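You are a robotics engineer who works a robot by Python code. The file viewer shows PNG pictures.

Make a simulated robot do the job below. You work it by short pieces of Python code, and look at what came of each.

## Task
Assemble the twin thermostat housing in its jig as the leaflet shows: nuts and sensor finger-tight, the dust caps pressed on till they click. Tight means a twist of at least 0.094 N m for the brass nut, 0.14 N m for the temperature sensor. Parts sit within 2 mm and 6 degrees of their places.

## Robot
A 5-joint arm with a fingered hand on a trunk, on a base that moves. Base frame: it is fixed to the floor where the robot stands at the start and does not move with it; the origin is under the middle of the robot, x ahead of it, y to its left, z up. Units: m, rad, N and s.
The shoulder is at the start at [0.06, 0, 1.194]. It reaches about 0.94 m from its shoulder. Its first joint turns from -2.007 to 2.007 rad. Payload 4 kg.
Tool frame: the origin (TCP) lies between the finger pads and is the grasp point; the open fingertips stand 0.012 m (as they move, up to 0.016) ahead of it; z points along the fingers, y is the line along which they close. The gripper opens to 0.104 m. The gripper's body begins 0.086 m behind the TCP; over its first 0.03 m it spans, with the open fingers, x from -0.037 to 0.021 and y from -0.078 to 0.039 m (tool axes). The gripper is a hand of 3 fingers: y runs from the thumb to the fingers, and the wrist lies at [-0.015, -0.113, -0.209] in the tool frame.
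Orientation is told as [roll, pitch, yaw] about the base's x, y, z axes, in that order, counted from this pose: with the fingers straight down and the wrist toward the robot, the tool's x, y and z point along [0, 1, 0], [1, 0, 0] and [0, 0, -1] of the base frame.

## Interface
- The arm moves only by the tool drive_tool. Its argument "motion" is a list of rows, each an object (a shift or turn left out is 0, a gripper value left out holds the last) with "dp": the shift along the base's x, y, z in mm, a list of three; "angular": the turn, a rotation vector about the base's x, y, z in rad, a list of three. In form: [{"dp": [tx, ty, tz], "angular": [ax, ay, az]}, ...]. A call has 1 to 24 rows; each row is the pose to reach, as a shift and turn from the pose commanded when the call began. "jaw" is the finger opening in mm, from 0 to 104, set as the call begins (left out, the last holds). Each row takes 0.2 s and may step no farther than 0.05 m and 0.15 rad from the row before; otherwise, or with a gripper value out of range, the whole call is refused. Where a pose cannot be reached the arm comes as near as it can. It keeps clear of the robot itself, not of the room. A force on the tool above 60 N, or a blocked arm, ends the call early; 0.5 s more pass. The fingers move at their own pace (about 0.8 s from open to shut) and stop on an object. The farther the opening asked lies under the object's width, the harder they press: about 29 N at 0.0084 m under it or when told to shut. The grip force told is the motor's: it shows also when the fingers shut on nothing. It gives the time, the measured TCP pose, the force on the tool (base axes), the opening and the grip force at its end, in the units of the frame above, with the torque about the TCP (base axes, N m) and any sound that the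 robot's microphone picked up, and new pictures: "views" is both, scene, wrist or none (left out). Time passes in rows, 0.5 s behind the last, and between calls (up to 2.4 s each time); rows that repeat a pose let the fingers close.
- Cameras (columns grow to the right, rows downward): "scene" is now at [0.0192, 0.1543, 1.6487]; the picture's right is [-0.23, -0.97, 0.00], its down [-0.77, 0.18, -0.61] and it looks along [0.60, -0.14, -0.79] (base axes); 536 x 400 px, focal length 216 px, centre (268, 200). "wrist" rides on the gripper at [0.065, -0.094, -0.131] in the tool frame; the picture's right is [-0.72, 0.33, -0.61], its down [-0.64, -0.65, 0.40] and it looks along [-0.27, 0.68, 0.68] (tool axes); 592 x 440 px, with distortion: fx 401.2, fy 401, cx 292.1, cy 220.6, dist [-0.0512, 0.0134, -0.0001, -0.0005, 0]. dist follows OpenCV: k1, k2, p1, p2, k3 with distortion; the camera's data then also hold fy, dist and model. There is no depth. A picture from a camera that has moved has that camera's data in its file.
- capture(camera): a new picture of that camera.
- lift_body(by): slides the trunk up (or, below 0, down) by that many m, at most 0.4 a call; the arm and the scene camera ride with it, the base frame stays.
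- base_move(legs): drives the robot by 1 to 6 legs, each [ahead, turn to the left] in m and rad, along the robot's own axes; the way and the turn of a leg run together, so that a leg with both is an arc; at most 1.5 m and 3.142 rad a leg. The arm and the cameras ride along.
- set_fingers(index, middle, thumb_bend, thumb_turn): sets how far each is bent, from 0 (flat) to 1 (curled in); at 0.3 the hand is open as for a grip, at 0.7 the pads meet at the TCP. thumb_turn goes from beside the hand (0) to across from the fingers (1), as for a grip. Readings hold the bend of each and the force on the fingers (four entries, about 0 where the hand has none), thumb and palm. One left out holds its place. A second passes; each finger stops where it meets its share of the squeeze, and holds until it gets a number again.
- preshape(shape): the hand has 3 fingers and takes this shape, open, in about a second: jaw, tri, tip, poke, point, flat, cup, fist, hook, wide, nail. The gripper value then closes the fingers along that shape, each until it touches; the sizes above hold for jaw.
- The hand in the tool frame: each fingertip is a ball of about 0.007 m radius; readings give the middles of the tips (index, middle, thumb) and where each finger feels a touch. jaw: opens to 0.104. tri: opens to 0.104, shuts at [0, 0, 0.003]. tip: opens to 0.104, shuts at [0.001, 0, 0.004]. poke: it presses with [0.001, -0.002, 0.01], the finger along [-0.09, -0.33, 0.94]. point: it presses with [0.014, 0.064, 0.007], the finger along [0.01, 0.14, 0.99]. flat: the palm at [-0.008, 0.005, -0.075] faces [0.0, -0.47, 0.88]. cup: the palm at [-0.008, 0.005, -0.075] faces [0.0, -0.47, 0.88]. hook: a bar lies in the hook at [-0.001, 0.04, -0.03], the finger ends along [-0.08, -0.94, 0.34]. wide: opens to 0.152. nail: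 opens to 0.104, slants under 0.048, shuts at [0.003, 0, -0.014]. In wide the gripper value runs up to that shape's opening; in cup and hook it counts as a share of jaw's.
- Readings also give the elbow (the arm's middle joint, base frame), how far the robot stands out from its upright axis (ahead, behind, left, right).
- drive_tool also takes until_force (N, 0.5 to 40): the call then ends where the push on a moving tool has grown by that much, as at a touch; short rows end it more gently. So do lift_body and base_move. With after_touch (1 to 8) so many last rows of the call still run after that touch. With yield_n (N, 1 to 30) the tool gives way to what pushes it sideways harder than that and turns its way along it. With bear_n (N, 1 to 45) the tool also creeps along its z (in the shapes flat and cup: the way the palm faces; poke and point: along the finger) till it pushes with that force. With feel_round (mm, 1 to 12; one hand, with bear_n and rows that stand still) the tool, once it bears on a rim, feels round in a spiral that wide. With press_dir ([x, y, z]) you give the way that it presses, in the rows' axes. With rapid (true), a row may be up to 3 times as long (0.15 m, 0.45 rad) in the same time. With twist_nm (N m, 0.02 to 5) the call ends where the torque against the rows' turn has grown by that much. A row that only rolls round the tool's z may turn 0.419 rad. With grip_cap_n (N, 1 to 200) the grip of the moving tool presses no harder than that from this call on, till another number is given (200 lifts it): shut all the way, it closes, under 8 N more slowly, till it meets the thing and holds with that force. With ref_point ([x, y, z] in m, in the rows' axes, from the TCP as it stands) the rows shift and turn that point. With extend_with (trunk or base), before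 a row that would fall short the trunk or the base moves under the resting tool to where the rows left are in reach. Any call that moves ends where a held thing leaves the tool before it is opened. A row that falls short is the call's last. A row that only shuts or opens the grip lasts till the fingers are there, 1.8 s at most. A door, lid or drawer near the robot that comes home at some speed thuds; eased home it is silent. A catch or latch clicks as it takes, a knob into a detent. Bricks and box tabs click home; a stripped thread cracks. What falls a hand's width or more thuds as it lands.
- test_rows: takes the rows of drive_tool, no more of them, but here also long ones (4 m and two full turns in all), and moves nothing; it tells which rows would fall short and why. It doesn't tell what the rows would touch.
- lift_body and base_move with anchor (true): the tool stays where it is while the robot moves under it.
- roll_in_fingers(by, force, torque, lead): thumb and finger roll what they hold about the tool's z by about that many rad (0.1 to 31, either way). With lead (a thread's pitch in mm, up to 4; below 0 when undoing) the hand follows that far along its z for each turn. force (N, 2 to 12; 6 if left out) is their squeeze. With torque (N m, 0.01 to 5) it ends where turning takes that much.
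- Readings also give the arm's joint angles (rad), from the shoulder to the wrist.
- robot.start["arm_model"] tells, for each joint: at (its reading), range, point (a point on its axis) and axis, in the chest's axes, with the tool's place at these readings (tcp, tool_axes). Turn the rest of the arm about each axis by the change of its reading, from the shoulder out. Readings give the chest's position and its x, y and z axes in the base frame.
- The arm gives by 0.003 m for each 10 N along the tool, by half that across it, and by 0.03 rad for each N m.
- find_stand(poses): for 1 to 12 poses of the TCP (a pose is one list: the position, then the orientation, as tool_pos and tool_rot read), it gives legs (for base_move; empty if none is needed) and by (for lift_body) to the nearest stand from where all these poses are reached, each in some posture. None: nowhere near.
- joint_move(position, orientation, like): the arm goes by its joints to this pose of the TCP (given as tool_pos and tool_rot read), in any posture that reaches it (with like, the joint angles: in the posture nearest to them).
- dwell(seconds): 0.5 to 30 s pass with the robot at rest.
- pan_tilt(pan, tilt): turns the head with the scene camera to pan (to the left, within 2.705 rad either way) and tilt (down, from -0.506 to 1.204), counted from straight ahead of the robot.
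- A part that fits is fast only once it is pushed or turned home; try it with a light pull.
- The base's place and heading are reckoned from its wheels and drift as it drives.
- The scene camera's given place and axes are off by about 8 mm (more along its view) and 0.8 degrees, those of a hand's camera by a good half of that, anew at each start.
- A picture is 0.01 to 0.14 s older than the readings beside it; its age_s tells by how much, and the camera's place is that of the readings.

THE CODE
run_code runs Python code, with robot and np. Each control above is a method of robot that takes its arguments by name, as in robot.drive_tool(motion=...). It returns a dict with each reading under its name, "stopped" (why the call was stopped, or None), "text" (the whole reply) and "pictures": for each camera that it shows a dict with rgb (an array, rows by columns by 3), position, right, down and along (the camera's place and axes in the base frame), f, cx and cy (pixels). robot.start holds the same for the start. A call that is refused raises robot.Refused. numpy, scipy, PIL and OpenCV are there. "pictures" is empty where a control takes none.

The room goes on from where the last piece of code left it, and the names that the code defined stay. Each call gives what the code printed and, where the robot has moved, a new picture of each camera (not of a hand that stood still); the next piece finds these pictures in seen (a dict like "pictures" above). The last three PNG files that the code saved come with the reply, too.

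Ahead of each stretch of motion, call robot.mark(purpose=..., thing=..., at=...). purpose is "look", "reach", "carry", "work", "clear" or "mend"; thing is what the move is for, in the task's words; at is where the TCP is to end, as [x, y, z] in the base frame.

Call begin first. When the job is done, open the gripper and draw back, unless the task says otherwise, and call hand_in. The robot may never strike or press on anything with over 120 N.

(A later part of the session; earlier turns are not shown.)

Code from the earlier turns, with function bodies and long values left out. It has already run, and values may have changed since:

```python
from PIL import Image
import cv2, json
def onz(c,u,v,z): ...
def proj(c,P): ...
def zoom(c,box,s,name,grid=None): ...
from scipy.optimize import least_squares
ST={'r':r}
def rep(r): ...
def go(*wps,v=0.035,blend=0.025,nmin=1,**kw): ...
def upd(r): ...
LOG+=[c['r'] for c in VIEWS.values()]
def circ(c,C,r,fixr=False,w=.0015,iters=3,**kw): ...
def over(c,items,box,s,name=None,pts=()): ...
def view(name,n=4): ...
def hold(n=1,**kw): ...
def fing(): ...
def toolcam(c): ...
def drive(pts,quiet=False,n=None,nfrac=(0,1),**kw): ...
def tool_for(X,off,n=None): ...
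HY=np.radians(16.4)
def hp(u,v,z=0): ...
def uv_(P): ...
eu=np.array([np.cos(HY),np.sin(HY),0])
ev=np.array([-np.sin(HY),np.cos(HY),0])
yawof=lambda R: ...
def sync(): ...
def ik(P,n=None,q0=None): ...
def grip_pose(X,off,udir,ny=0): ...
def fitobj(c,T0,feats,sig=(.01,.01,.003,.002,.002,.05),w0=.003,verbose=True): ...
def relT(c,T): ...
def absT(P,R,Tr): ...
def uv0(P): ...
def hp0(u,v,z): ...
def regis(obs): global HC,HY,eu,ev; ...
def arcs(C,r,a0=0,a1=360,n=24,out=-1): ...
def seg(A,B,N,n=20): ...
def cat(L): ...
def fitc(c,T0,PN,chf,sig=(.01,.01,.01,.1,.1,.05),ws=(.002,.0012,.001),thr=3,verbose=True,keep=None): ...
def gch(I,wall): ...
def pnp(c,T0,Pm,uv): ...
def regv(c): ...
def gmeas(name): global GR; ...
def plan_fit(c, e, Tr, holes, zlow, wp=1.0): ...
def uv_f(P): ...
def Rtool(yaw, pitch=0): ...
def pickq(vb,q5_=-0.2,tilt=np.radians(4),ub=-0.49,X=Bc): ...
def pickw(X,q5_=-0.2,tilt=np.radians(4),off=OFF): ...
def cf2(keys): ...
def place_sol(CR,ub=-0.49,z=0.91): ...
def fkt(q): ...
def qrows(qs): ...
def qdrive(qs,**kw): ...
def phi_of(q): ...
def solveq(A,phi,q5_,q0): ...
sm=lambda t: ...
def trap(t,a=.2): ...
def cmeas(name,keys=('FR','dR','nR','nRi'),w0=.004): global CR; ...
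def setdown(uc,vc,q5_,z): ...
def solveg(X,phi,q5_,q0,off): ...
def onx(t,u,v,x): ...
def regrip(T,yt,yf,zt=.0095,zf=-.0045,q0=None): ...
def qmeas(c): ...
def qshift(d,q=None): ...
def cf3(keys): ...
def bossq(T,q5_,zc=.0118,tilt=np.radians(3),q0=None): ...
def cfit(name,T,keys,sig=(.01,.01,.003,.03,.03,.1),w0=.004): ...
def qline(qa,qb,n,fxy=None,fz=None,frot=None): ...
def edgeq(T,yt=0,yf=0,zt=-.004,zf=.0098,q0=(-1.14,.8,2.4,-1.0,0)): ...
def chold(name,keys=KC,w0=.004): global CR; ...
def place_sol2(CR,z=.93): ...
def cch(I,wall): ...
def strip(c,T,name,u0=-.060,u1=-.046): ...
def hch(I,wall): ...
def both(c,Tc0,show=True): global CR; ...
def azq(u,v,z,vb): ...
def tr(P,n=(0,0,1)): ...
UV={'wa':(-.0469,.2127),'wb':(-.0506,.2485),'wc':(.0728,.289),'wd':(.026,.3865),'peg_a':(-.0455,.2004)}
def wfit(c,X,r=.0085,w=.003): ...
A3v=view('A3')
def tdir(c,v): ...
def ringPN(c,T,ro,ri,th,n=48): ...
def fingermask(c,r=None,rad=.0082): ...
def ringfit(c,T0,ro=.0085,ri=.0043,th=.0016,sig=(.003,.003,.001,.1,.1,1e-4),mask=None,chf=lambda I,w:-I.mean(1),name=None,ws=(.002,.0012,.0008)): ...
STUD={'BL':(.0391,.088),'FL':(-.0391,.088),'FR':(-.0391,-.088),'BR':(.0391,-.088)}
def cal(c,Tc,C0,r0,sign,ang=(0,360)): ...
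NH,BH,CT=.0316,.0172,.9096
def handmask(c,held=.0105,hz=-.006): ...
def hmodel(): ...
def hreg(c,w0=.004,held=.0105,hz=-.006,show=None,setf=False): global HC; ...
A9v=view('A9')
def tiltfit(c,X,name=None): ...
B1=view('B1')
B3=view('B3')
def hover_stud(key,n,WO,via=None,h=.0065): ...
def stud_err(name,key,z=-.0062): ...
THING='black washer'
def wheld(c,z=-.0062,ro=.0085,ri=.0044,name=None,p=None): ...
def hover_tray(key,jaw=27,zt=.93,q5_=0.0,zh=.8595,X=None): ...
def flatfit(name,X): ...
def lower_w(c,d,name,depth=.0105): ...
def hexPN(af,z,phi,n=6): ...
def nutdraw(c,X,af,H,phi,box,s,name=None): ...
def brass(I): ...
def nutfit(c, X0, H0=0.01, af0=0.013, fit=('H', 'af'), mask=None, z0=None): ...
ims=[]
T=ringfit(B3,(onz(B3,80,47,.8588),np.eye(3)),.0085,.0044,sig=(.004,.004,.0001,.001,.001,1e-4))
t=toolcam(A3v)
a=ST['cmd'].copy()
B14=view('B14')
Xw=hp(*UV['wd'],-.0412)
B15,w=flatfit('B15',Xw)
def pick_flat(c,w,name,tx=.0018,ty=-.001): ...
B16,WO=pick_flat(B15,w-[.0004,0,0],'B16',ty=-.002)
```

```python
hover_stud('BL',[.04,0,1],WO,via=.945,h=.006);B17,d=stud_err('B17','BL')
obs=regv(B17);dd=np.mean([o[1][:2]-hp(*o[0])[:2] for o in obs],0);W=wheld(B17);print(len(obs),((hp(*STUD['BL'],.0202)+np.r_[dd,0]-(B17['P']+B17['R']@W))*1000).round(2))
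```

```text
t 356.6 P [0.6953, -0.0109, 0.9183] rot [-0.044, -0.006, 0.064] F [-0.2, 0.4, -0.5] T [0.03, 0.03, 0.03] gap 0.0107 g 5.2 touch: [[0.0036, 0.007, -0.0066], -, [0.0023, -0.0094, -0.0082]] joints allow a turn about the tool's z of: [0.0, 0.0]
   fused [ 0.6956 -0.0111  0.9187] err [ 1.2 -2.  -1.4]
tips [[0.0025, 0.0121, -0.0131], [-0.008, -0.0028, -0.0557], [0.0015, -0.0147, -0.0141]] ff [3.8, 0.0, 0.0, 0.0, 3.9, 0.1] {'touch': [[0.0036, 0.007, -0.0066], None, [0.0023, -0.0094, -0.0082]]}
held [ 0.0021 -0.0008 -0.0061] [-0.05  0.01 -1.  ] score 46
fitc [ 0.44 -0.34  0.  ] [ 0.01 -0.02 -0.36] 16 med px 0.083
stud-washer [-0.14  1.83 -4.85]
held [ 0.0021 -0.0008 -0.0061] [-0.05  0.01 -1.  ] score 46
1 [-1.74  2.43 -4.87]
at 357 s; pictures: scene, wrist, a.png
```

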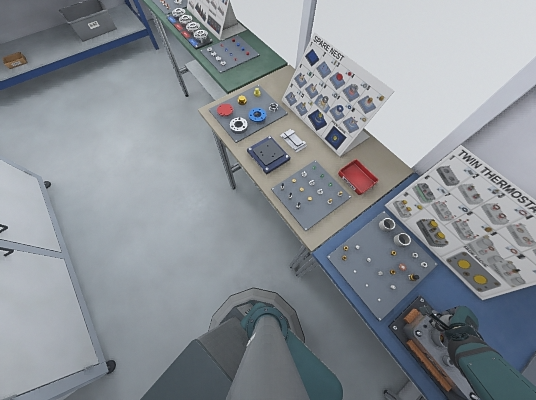

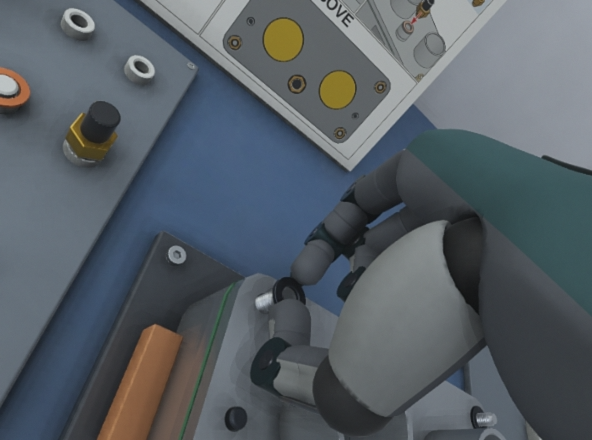

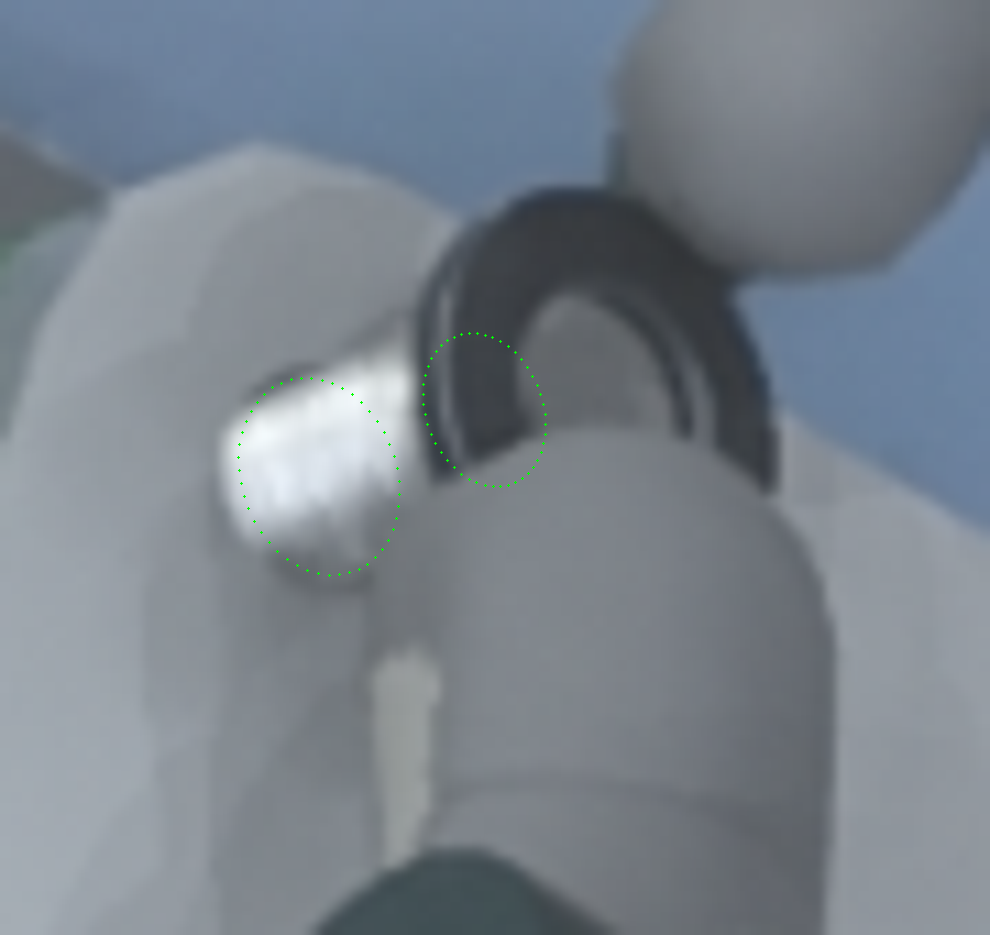

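```python
r=go(ST['cmd']+np.array([-.2,1.9,-2.6])*1e-3,nmin=2);B18,d=stud_err('B18','BL')
```

```text
t 357.3 P [0.695, -0.0095, 0.9164] rot [-0.041, -0.006, 0.067] F [-0.2, -0.1, 0.4] T [0.02, -0.03, -0.02] gap 0.0107 g 5.0 touch: [[0.0039, 0.0067, -0.0066], -, [0.003, -0.0097, -0.0082]] joints allow a turn about the tool's z of: [0.0, 0.0]
   fused [ 0.6947 -0.0088  0.9172] err [ 0.5 -1.6 -0.3]
held [ 0.0021 -0.0009 -0.0061] [-0.05  0.01 -1.  ] score 44
fitc [0.44 0.54 0.  ] [ 0.   -0.02 -0.28] 17 med px 0.096
stud-washer [ 1.06 -0.2  -3.12]
at 357 s; pictures: scene, wrist, a.png
```

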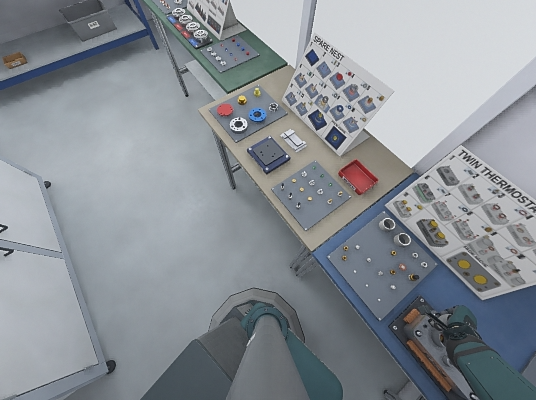

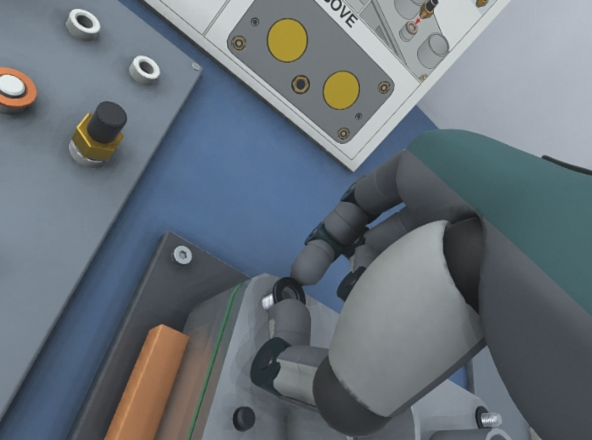

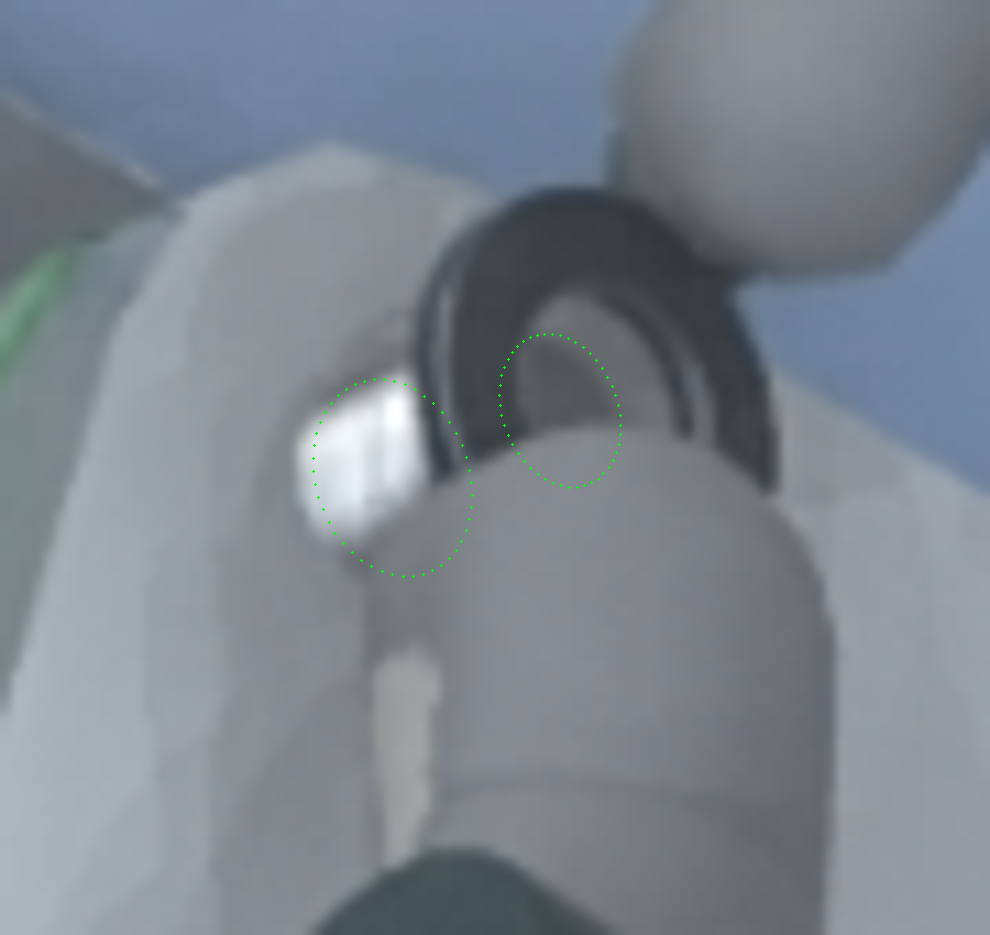

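```python
a=ST['cmd']+np.array([.8,-.1,0])*1e-3
r=drive([a+[0,0,-z] for z in (.0004,.002,.004,.006,.008,.0095,.0105)],until_force=3.0,quiet=True);rep(r);fing()
B19=view('B19');zoom(B19,(220,230,360,370),7,'a.png');print('washer above cover',(B19['P'][2]+.0062-CT).round(4))
```

```text
t 358.9 P [0.6948, -0.0086, 0.9049] rot [-0.041, -0.006, 0.067] F [-1.1, -0.2, 0.1] T [-0.04, -0.01, 0.0] gap 0.0107 g 5.5 touch: [[0.0036, 0.0068, -0.008], -, [0.0012, -0.0099, -0.0085]] joints allow a turn about the tool's z of: [0.0, 0.0]
tips [[0.0025, 0.0121, -0.0131], [-0.008, -0.0028, -0.0557], [0.0015, -0.0147, -0.0141]] ff [3.8, 0.0, 0.1, 0.0, 4.4, 0.0] {'touch': [[0.0036, 0.0068, -0.008], None, [0.0012, -0.0099, -0.0085]]}
washer above cover 0.0026
at 359 s; pictures: scene, wrist, a.png
```

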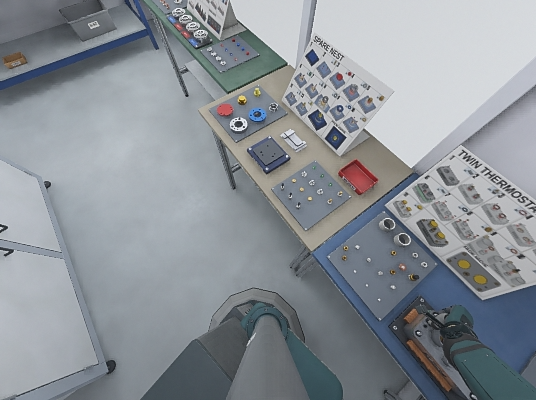

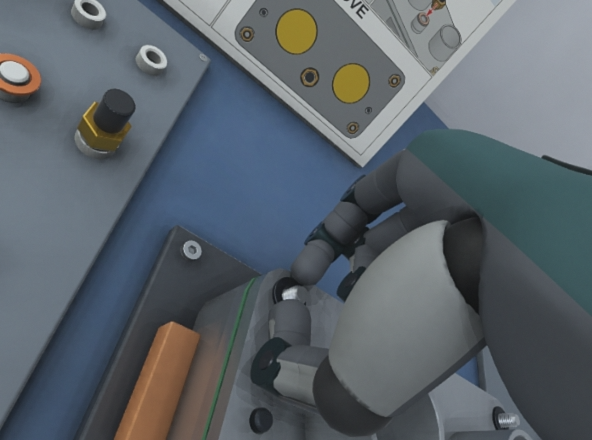

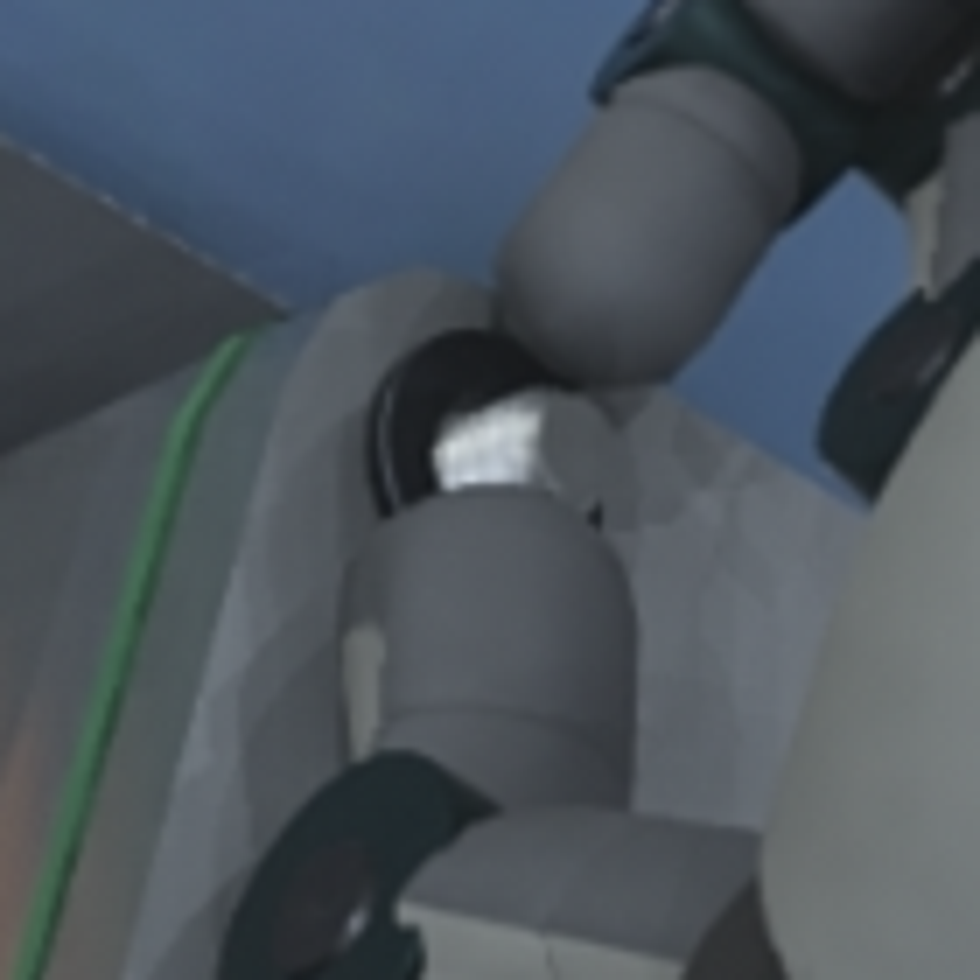

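```python
robot.mark(purpose='clear',thing='black washer',at=(ST['cmd']+[0,0,.02]).tolist())
a=ST['cmd'].copy()
r=drive([a,a+[0,0,.002],a+[0,0,.009],a+[0,0,.02]],jaw=19)
B20=view('B20');zoom(B20,(200,240,340,380),6,'b.png')
THING='brass nut';TOFF=np.array([.0005,-.0007,0])
Xn=hp(*UV['nD'],-.042);Ph=tool_for(np.r_[Xn[:2],.8865],TOFF,[0,0,1])
robot.mark(purpose='reach',thing=THING,at=Ph.tolist())
r=go(ST['cmd']+[0,0,.015],hp(.07,.22,.05),v=0.03,n=[0,0,1])
r=upd(robot.preshape(shape='tip'));rep(r)
C1=view('C1');zoom(C1,(0,0,592,440),2,'a.png',grid=50)
```

```text
t 360.7 P [0.6932, -0.0082, 0.9243] rot [-0.04, -0.007, 0.065] F [-1.0, -0.6, -0.1] T [0.03, -0.04, 0.03] gap 0.019 g 0.1 joints allow a turn about the tool's z of: [0.0, 0.0]
   fused [ 0.6937 -0.0075  0.9251] err [-1.3 -0.3 -1.9]
t 362.5 P [0.6875, 0.1276, 0.9483] rot [0.002, -0.005, 0.245] F [-0.5, -1.0, 0.1] T [-0.03, 0.0, 0.0] gap 0.019 g 0.1 joints allow a turn about the tool's z of: [0.0, 0.0]
   fused [0.6877 0.1275 0.9491] err [-0.5 -1.1 -0.9]
t 363.4 P [0.6873, 0.1278, 0.9484] rot [0.002, -0.005, 0.243] F [1.1, 0.0, -0.6] T [-0.02, 0.01, -0.03] gap 0.0923 g 0.1
at 364 s; pictures: scene, wrist, b.png, a.png
```

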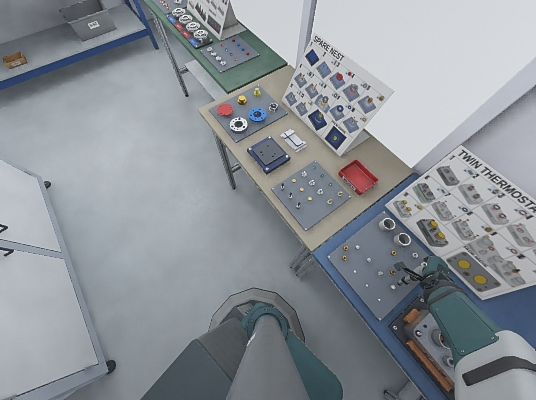

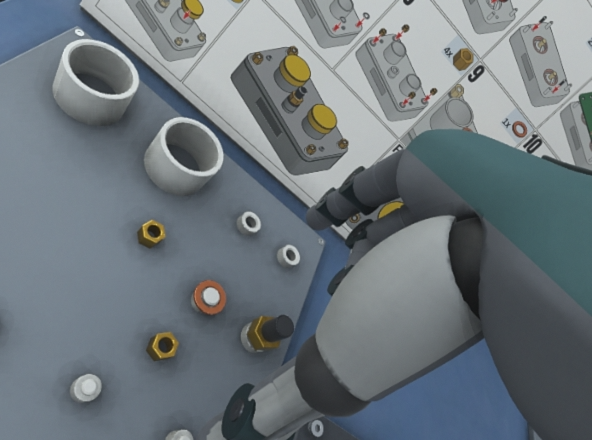

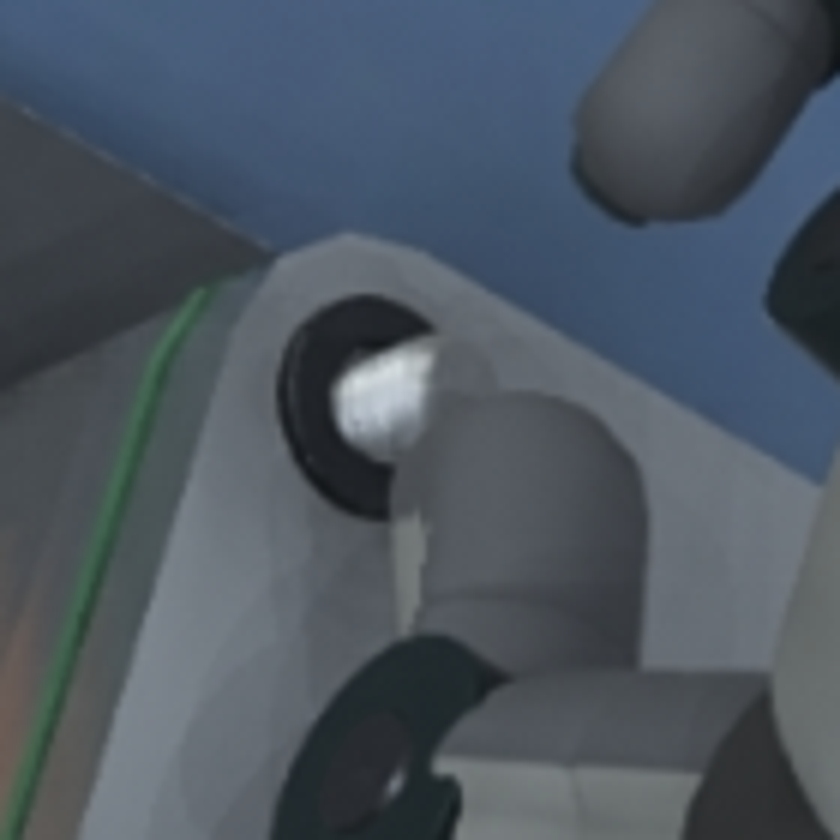

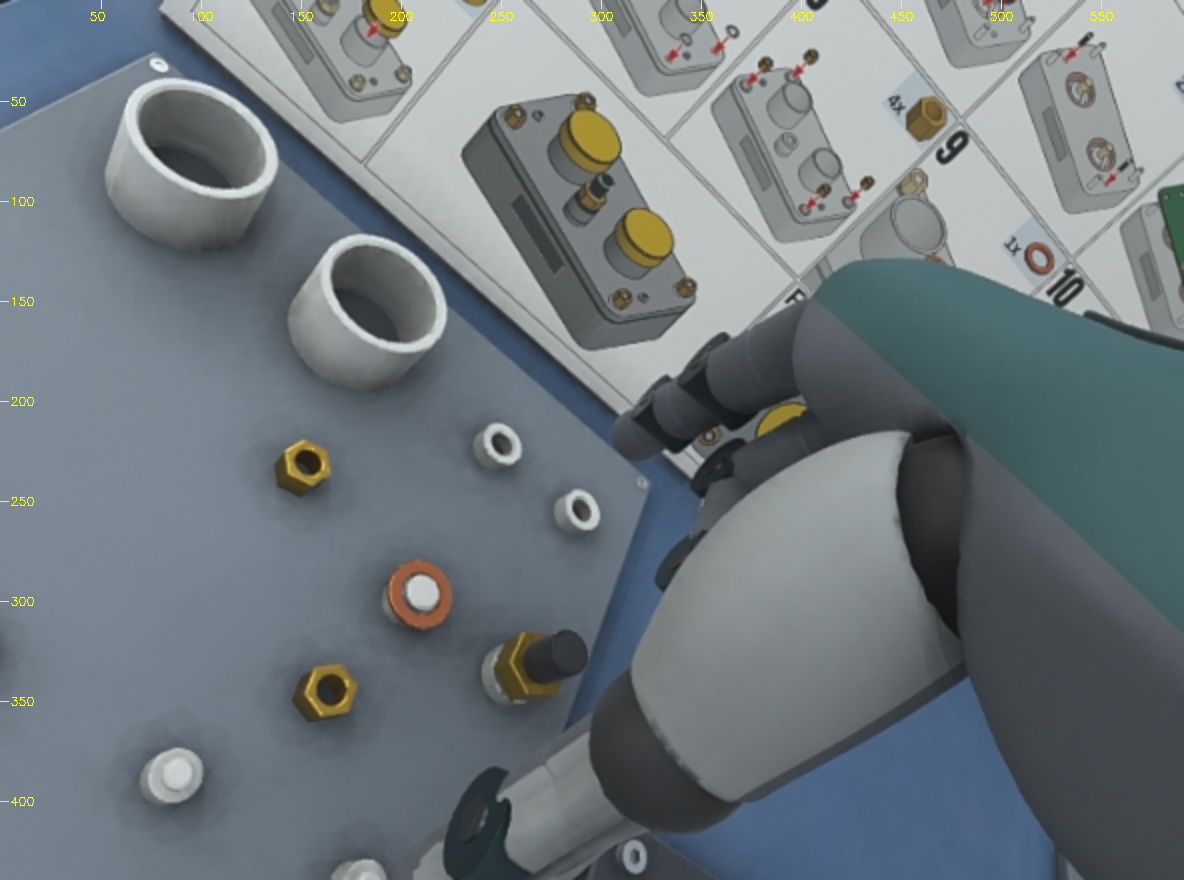

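```python
import inspect
c=view('C1b')
Image.fromarray(c['rgb'].clip(0,255).astype(np.uint8)).resize((1184,880),Image.LANCZOS).save('b.png')
print(nutfit(c,Xn))
```

```text
(array([0.7108, 0.1933, 0.858 ]), np.float64(0.40815337750013425), np.float64(0.009991585119293442), np.float64(0.012743757183262105), (126, 207, 178, 259))
at 364 s; pictures: b.png
```

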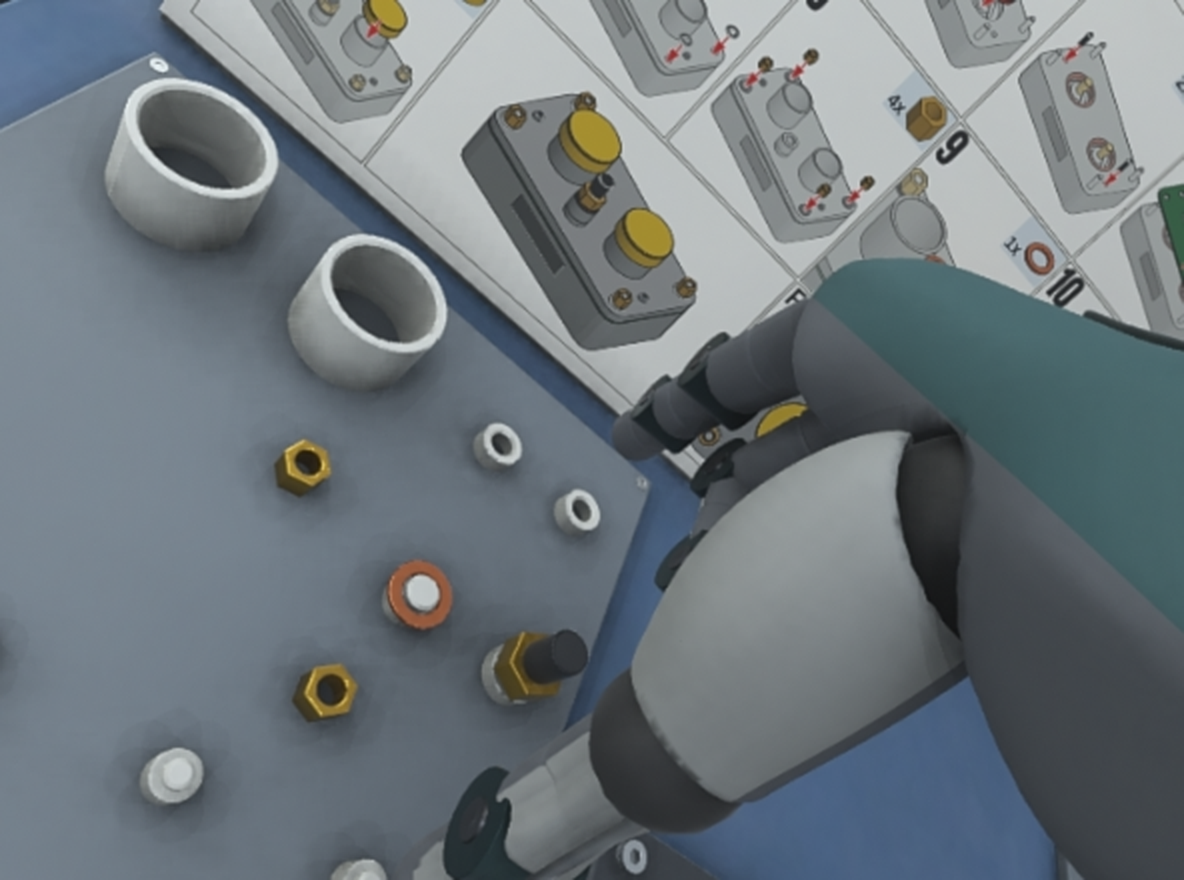

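```python
for p in[(188,147.5),(97,67)]:
    for z in(.886,):
        print(uv_(onz(c,*p,z)))
print(uv_(onz(c,188,178,.886)),uv_(onz(c,222.5,152,.886)),uv_(onz(c,153,143,.886)))
Xn=np.array([.7108,.1933,.858]);print(uv_(Xn))
for p in[(249,221),(289,255)]: print(uv_(onz(c,*p,.868)))
print([ (l['finger_gap'],l['fingertips']) for l in LOG if l.get('shape')=='tip'][:12])
```

```text
[0.1615 0.293  0.886 ]
[0.1636 0.3641 0.886 ]
[0.1417 0.2809 0.886 ] [0.1793 0.2741 0.886 ] [0.1454 0.31   0.886 ]
[0.1088 0.2765 0.858 ]
[0.162  0.2284 0.868 ]
[0.1613 0.1887 0.868 ]
[(0.0917, [[-0.0007, 0.0575, 0.0019], [-0.0087, -0.0039, -0.0437], [0.0, -0.0578, 0.0013]]), (0.03, [[0.0006, 0.0199, 0.004], [-0.009, -0.0035, -0.0468], [-0.0001, -0.0219, 0.0032]]), (0.03, [[0.0006, 0.0199, 0.004], [-0.009, -0.0035, -0.0468], [-0.0001, -0.0219, 0.0032]]), (0.0098, [[0.0022, 0.0103, 0.0042], [-0.0089, -0.0028, -0.0526], [0.0, -0.0123, 0.0019]]), (0.0099, [[0.0022, 0.0103, 0.0042], [-0.0088, -0.0028, -0.0586], [0.0, -0.0123, 0.0019]]), (0.0098, [[0.0009, 0.0095, 0.0029], [-0.0088, -0.0028, -0.0586], [0.0023, -0.0129, 0.0026]]), (0.0096, [[0.0009, 0.0101, 0.0039], [-0.0088, -0.0028, -0.0586], [0.0006, -0.0119, 0.0028]]), (0.0095, [[0.0009, 0.0101, 0.0039], [-0.0088, -0.0028, -0.0586], [0.0006, -0.0119, 0.0028]]), (0.0267, [[-0.0001, 0.0202, 0.0034], [-0.0078, -0.004, -0.0488], [0.0003, -0.0202, 0.0034]]), (0.0252, [[-0.0001, 0.0202, 0.0034], [-0.0077, -0.0031, -0.0473], [0.0002, -0.0212, 0.0032]]), (0.062, [[-0.0004, 0.0384, 0.0042], [-0.0077, -0.0031, -0.0473], [0.0005, -0.0392, 0.0028]]), (0.062, [[-0.0004, 0.0384, 0.0042], [-0.0077, -0.0031, -0.0473], [0.0005, -0.0392, 0.0028]])]
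at 364 s; pictures: none, as the robot has not moved
```

```python
Ph=tool_for(np.r_[Xn[:2],.8855],TOFF,[0,0,1.])
robot.mark(purpose='reach',thing='brass nut',at=Ph.tolist())
m=ST['cmd']*.25+Ph*.75
r=go(np.r_[m[:2],.935],Ph+[0,0,.025],Ph,v=0.02,blend=.03,n=[0,0,1.],jaw=21);fing()
c=view('C2')
X,phi,H,af,box=nutfit(c,Xn,mask=fingermask(c));print(X,np.degrees(phi),H,af,'in tool',(c['R'].T@(X-c['P'])).round(4))
nutdraw(c,X,af,H,phi,box,10,'a.png')
Image.fromarray(c['rgb'].clip(0,255).astype(np.uint8)).resize((1184,880),Image.LANCZOS).save('b.png')
```

```text
t 365.6 P [0.7107, 0.1916, 0.8831] rot [0.001, -0.004, 0.335] F [-0.6, -0.4, 0.0] T [-0.01, 0.02, 0.0] gap 0.0221 g 0.0 joints allow a turn about the tool's z of: [0.0, 0.0]
   fused [0.7112 0.192  0.8839] err [-0.4 -1.1 -1.6]
tips [[0.0007, 0.0174, 0.0038], [-0.0093, -0.0038, -0.0478], [0.0003, -0.0187, 0.0025]] ff [0.0, 0.0, 0.0, 0.0, 0.1, 0.0] {}
[0.7111 0.1925 0.858 ] 28.49615103886145 0.010123295652267248 0.012516513662402447 in tool [0.0005 0.0001 0.0261]
at 366 s; pictures: scene, wrist, a.png, b.png
```

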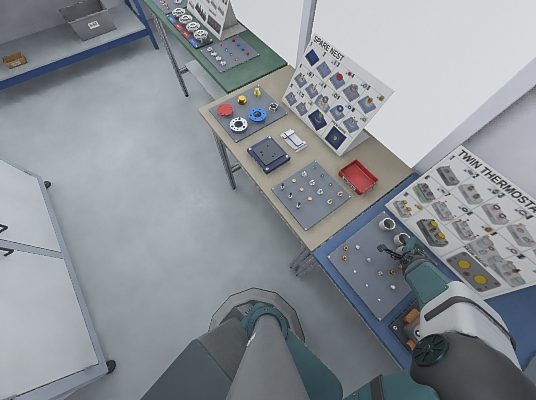

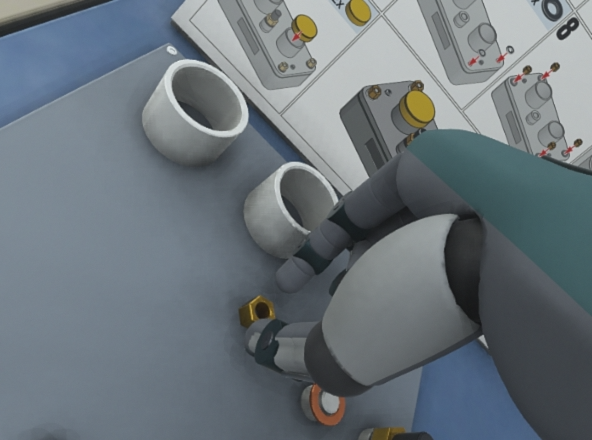

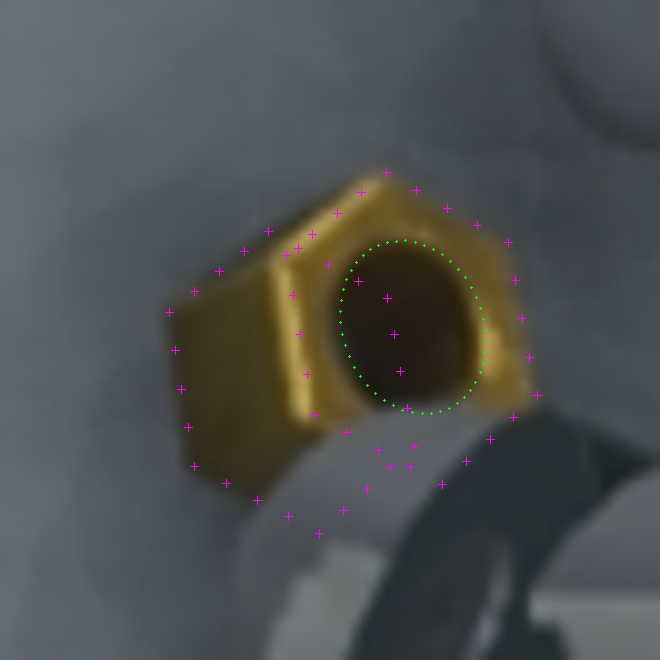

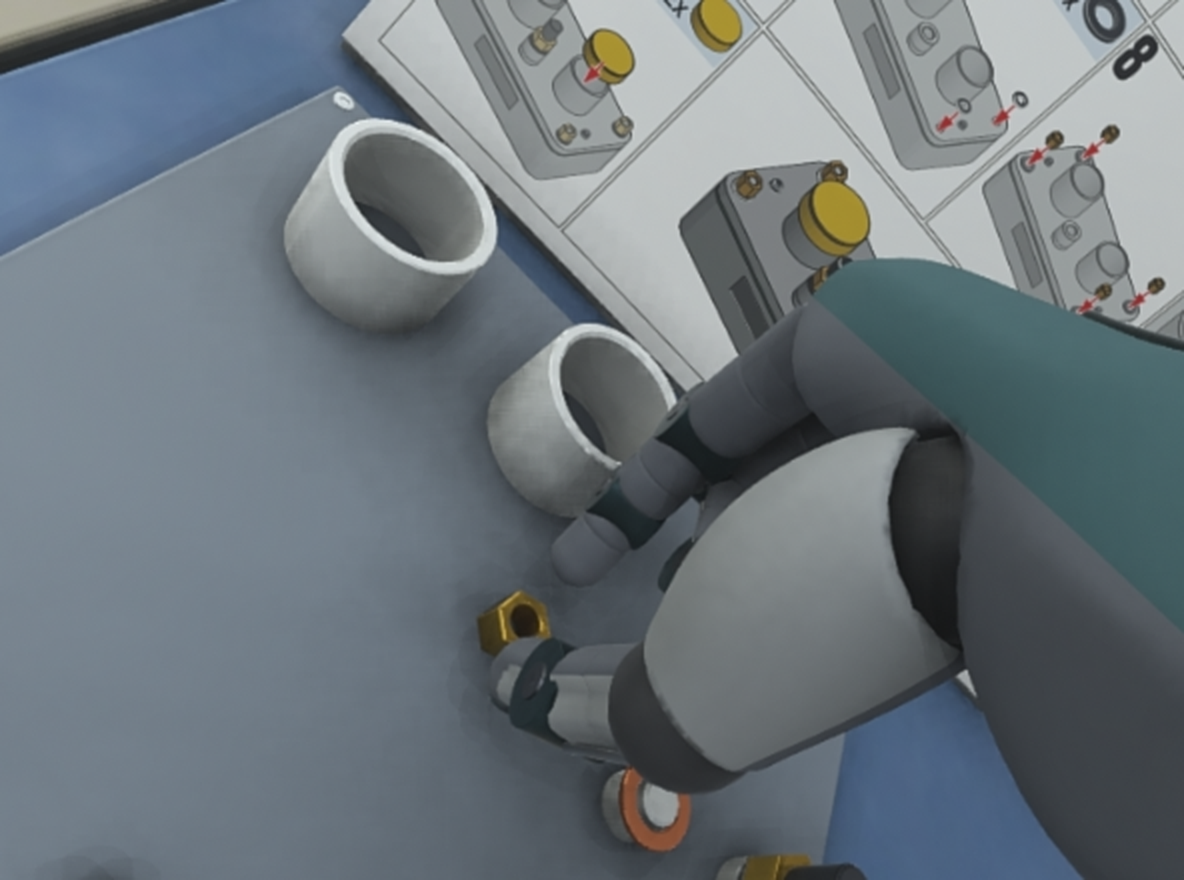

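```python
t=toolcam(c)
for p,x in(((291,277),.0007),((313,256),.002),((345,219),.004)):
    print(onx(t,*p,x).round(4))
print(proj(t,[[.0007,.0174,.0038]]))
Cc,*_=circ(c,hp(.1615,.293,.886-.9),.024),
print(Cc)
cupc=onz(c,308,200,.886);print(c['R'].T@(cupc-c['P']), [np.linalg.norm(onz(c,*p,.886)-cupc).round(4) for p in[(276,195),(294,162),(303,232)]])
```

```text
[0.0007 0.0147 0.0026]
[ 0.002   0.0201 -0.0119]
[ 0.004  0.032 -0.03 ]
[[291.3167 273.5273]]
(array([0.7563, 0.2225, 0.886 ]), np.float64(0.023997325623459333), 0.3110958648946116, array([[325.2368, 186.2685],
       [322.7736, 183.3544],
       [320.3609, 180.4379],
       [317.7753, 177.7399],
       [315.0144, 175.3786],
       [312.2316, 173.1438],
       [309.3877, 171.15  ],
       [306.7412, 167.6362],
       [303.6738, 166.4406],
       [300.6705, 165.4669],
       [297.4823, 162.5487],
       [294.3692, 161.5675],
       [291.4206, 161.3902],
       [288.6955, 161.8154],
       [286.0379, 162.2475],
       [283.3772, 162.6242],
       [265.6358, 177.341 ],
       [264.0311, 179.8874],
       [261.9722, 182.4262],
       [262.7575, 186.4832],
       [262.4239, 190.068 ],
       [262.461 , 193.8828],
       [264.5282, 198.0824],
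       [266.2261, 206.1256],
       [290.0476, 237.5862],
       [300.2665, 244.3484],
       [303.7094, 244.8146],
       [306.9882, 245.1358],
       [310.4736, 247.1352],
       [313.7658, 247.6845],
       [326.9134, 242.8845],
       [335.7644, 222.6846],
       [335.4281, 213.119 ],
       [336.4046, 210.1343],
       [335.2526, 206.5732],
       [333.4211, 203.0522],
       [332.398 , 199.6057],
       [330.9451, 196.1718],
       [329.3647, 192.7453],
       [327.3951, 189.4489]]))
[ 0.0117  0.0572 -0.0017] [np.float64(0.0209), np.float64(0.0224), np.float64(0.0205)]
at 366 s; pictures: none, as the robot has not moved
```

```python
w=c['R'].T@(X-c['P'])
a=ST['cmd']+tdir(c,[w[0]-.0005,w[1]+.0007,0]);D=w[2]-.0108
r=drive([a+[0,0,-z] for z in np.linspace(0,D,5)[1:]],until_force=2.5,quiet=True);rep(r);fing()
r=hold(4,jaw=0,grip_cap_n=6,quiet=True);rep(r);fing()
c1=view('C3');zoom(c1,(220,230,360,370),7,'b.png')
```

```text
t 367.2 P [0.7126, 0.1933, 0.8703] rot [0.001, -0.004, 0.335] F [-1.2, -0.1, 0.7] T [0.03, 0.0, -0.02] gap 0.0221 g 0.0 touch: [-, -, [0.0037, -0.0223, 0.0121]] joints allow a turn about the tool's z of: [0.0, 0.0] stopped in row 4: the force on the tool changed by as much as was asked; the commanded pose now lies on the row's line, as far along as the tool got
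tips [[-0.0008, 0.0165, 0.0034], [-0.0096, -0.0042, -0.0465], [-0.0001, -0.0187, 0.0028]] ff [0.0, 0.0, 0.0, 0.0, 0.6, 0.1] {'touch': [None, None, [0.0037, -0.0223, 0.0121]]}
t 368.5 P [0.7126, 0.1933, 0.8701] rot [0.001, -0.004, 0.335] F [-0.2, -0.4, 0.8] T [0.0, -0.02, -0.05] gap 0.0119 g 6.0 mean force: [-0.23, -0.09, 1.15] touch: [[0.0012, 0.0074, 0.0041], -, [0.0011, -0.0071, 0.0029]] joints allow a turn about the tool's z of: [0.0, 0.0]
tips [[0.0013, 0.0113, 0.004], [-0.0099, -0.0028, -0.051], [-0.0004, -0.0119, 0.002]] ff [5.9, 0.0, 0.0, 0.0, 5.4, 0.1] {'touch': [[0.0012, 0.0074, 0.0041], None, [0.0011, -0.0071, 0.0029]]}
at 368 s; pictures: scene, wrist, b.png
```

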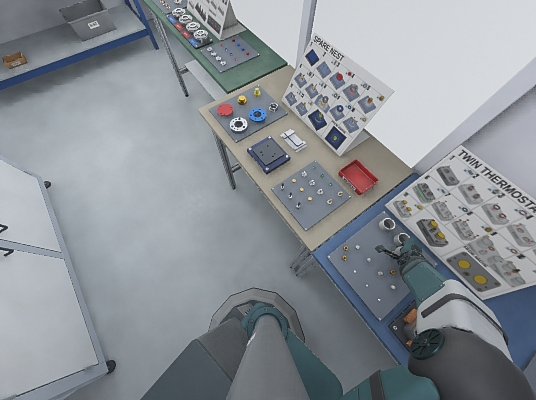

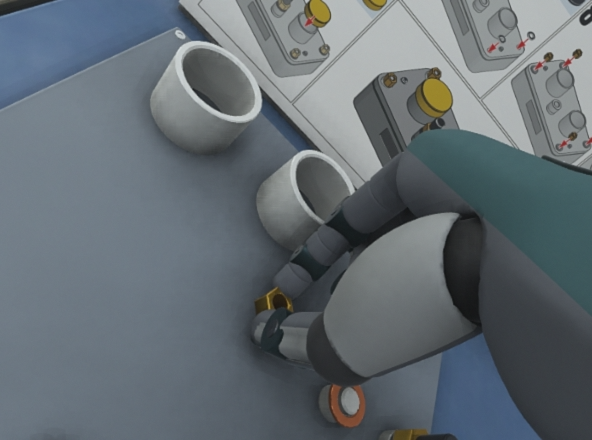

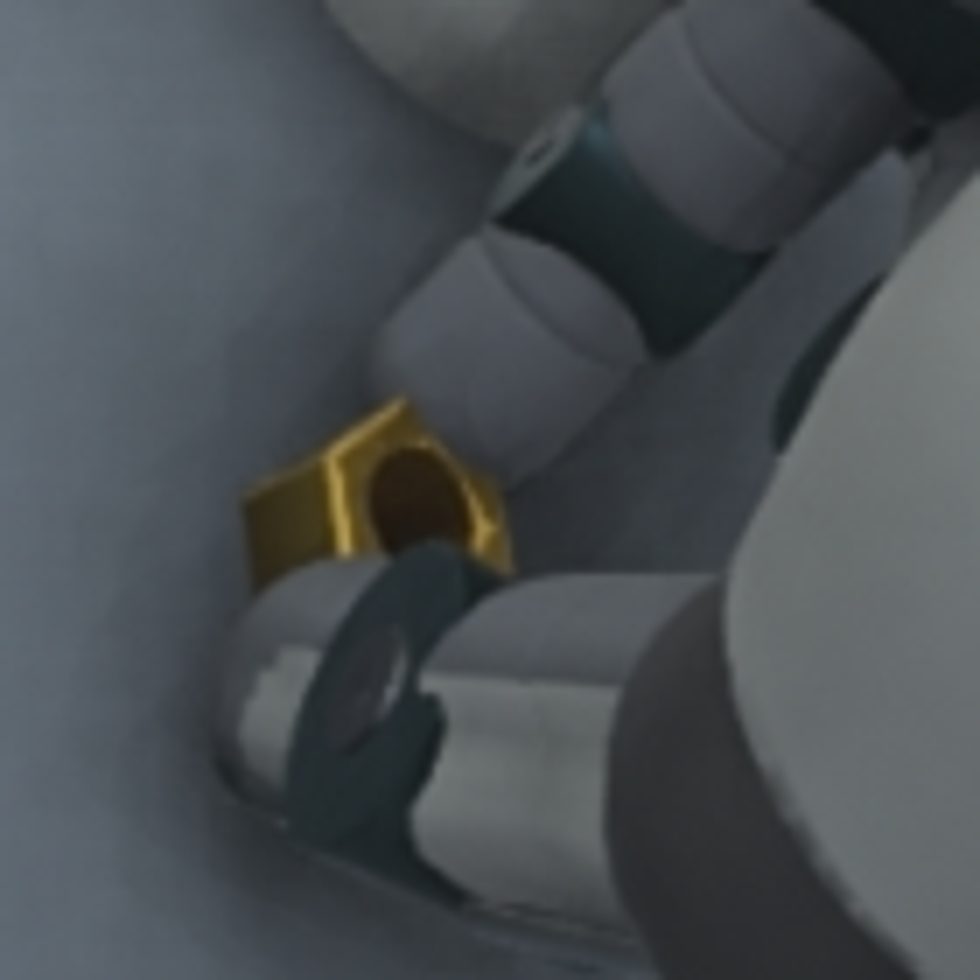

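```python
def thumbmask():
    m=np.zeros((440,592),np.uint8)
    cv2.fillPoly(m,[np.array([(249,322),(254,313),(262,308.5),(272,308),(276,307),(281,305),(287,306),(292,310),(330,310),(330,370),(249,370)]).round().astype(np.int32)],1);return m
X1,phi1,H1,af1,box=nutfit(c1,X,mask=thumbmask(),fit=(),H0=.0102,af0=.0128);NO=c1['R'].T@(X1-c1['P']);print(X1,np.degrees(phi1),'in tool',NO.round(4),c1['P'])
nutdraw(c1,X1,.0128,.0102,phi1,(245,270,305,330),14,'a.png')
Xs=hp(*STUD['BL'],.0202);Ph=tool_for(Xs+[0,0,.0045],NO,[0,0,1.]);print(Xs,Ph,uv_(Ph))
```

```text
[0.7127 0.1931 0.858 ] 19.912041040765104 in tool [ 0.0005 -0.0005  0.0129] [0.7132 0.1927 0.8709]
[ 0.6932 -0.0069  0.9202] [ 0.6937 -0.0074  0.9376] [0.0394 0.0874 0.9376]
at 368 s; pictures: a.png
```

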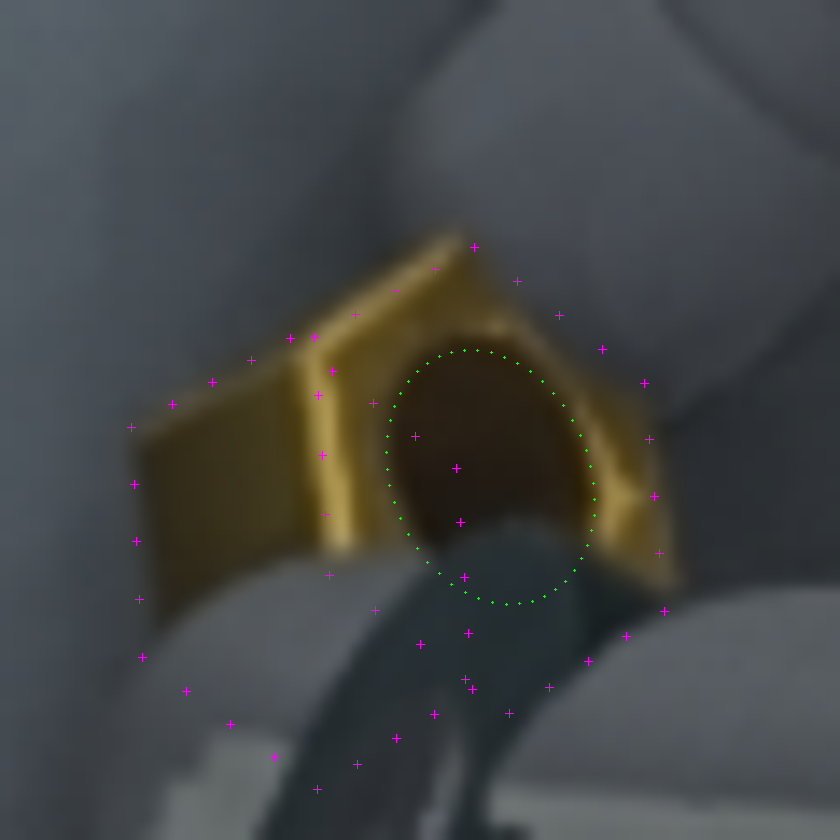

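```python
robot.mark(purpose='carry',thing='brass nut',at=Ph.tolist())
r=drive([ST['cmd']+[0,0,z] for z in(.004,.011,.018)],quiet=True);rep(r);fing()
c2=view('C4')
a=np.hstack([over(k,[],(245,270,305,330),9) for k in(c1,c2)]);Image.fromarray(a).save('a.png')
```

```text
t 369.5 P [0.7123, 0.1932, 0.8876] rot [0.001, -0.004, 0.335] F [0.7, 0.1, 0.5] T [-0.01, 0.0, -0.05] gap 0.0113 g 5.9 touch: [[-0.0002, 0.0071, 0.0043], -, [0.0014, -0.0078, 0.0029]] joints allow a turn about the tool's z of: [0.0, 0.0]
tips [[0.0013, 0.0113, 0.004], [-0.0082, -0.0029, -0.0581], [0.0, -0.0117, 0.0032]] ff [5.0, 0.0, 0.1, 0.0, 5.0, 0.1] {'touch': [[-0.0002, 0.0071, 0.0043], None, [0.0014, -0.0078, 0.0029]]}
at 370 s; pictures: scene, wrist, a.png
```

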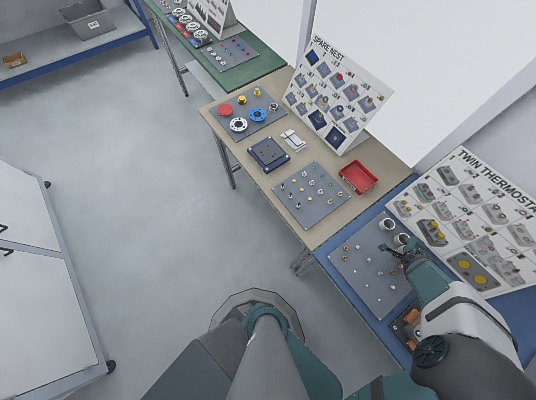

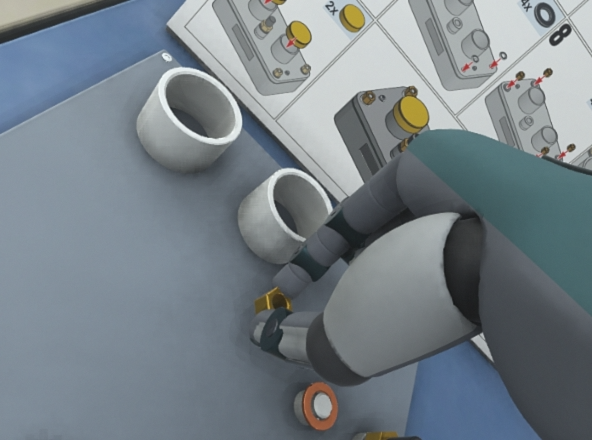

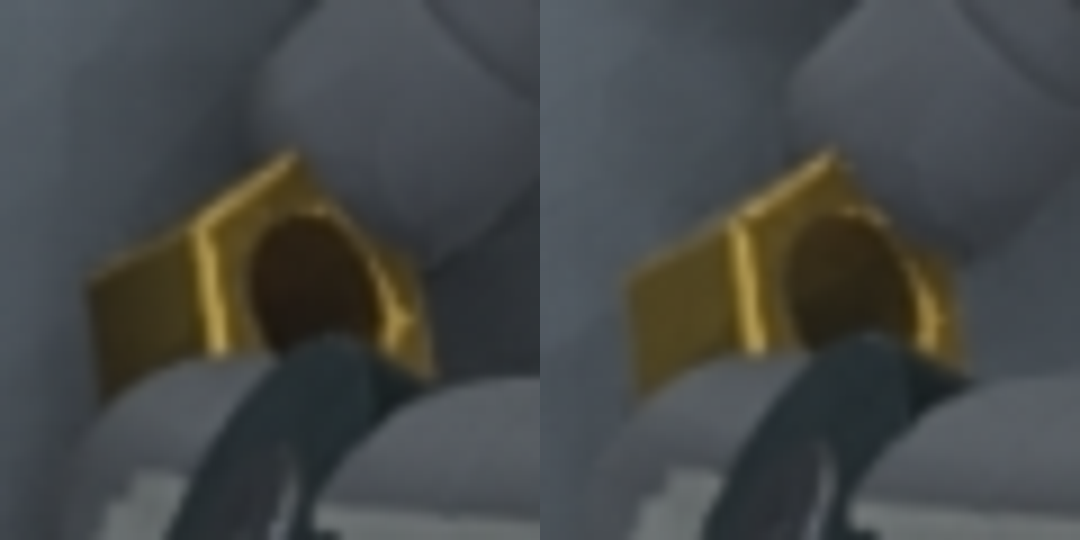

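```python
NO=np.array([.0006,-.0002,.0129])
Ph=tool_for(Xs+[0,0,.005],NO,[0,0,1.])
m=ST['cmd']*.85+Ph*.15
r=go(np.r_[m[:2],.955],np.r_[Ph[:2],.958],Ph,v=0.03,blend=.035,n=[0,0,1.]);fing()
c=view('C5');T=hreg(c,held=.011,hz=.006);Xs2=T[0]+T[1]@[*STUD['BL'],.0106];d=Xs2-(c['P']+c['R']@NO);print('stud-nut',(d*1000).round(2))
g=dict(c);g['rgb']=255*np.clip(c['rgb']/220,0,1)**.7
over(g,[(T[0]+T[1]@[*STUD['BL'],z_],r_) for z_,r_ in((.0106,.003),(0.0016,.004),(.0016,.0085))],(215,265,315,365),10,'a.png')
a=np.hstack([over(k,[],(245,270,305,330),9) for k in(c2,c)]);Image.fromarray(a).save('b.png')
```

```text
t 372.1 P [0.6918, -0.0071, 0.9368] rot [-0.001, -0.005, 0.01] F [0.8, -0.2, -0.1] T [0.02, 0.01, 0.01] gap 0.0113 g 5.8 touch: [[0.0002, 0.0068, 0.0042], -, [0.0004, -0.0056, 0.0025]] joints allow a turn about the tool's z of: [0.0, 0.0]
   fused [ 0.6921 -0.0074  0.9379] err [-1.3  0.1 -0.2]
tips [[0.0013, 0.0113, 0.004], [-0.0082, -0.0029, -0.0581], [0.0, -0.0117, 0.0032]] ff [4.8, 0.0, 0.1, 0.0, 4.9, 0.0] {'touch': [[0.0002, 0.0068, 0.0042], None, [0.0004, -0.0056, 0.0025]]}
fitc [1.1  0.19 0.01] [ 0.   -0.02 -0.33] 17 med px 0.11
stud-nut [ 3.2   0.22 -4.91]
at 372 s; pictures: scene, wrist, a.png, b.png
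```

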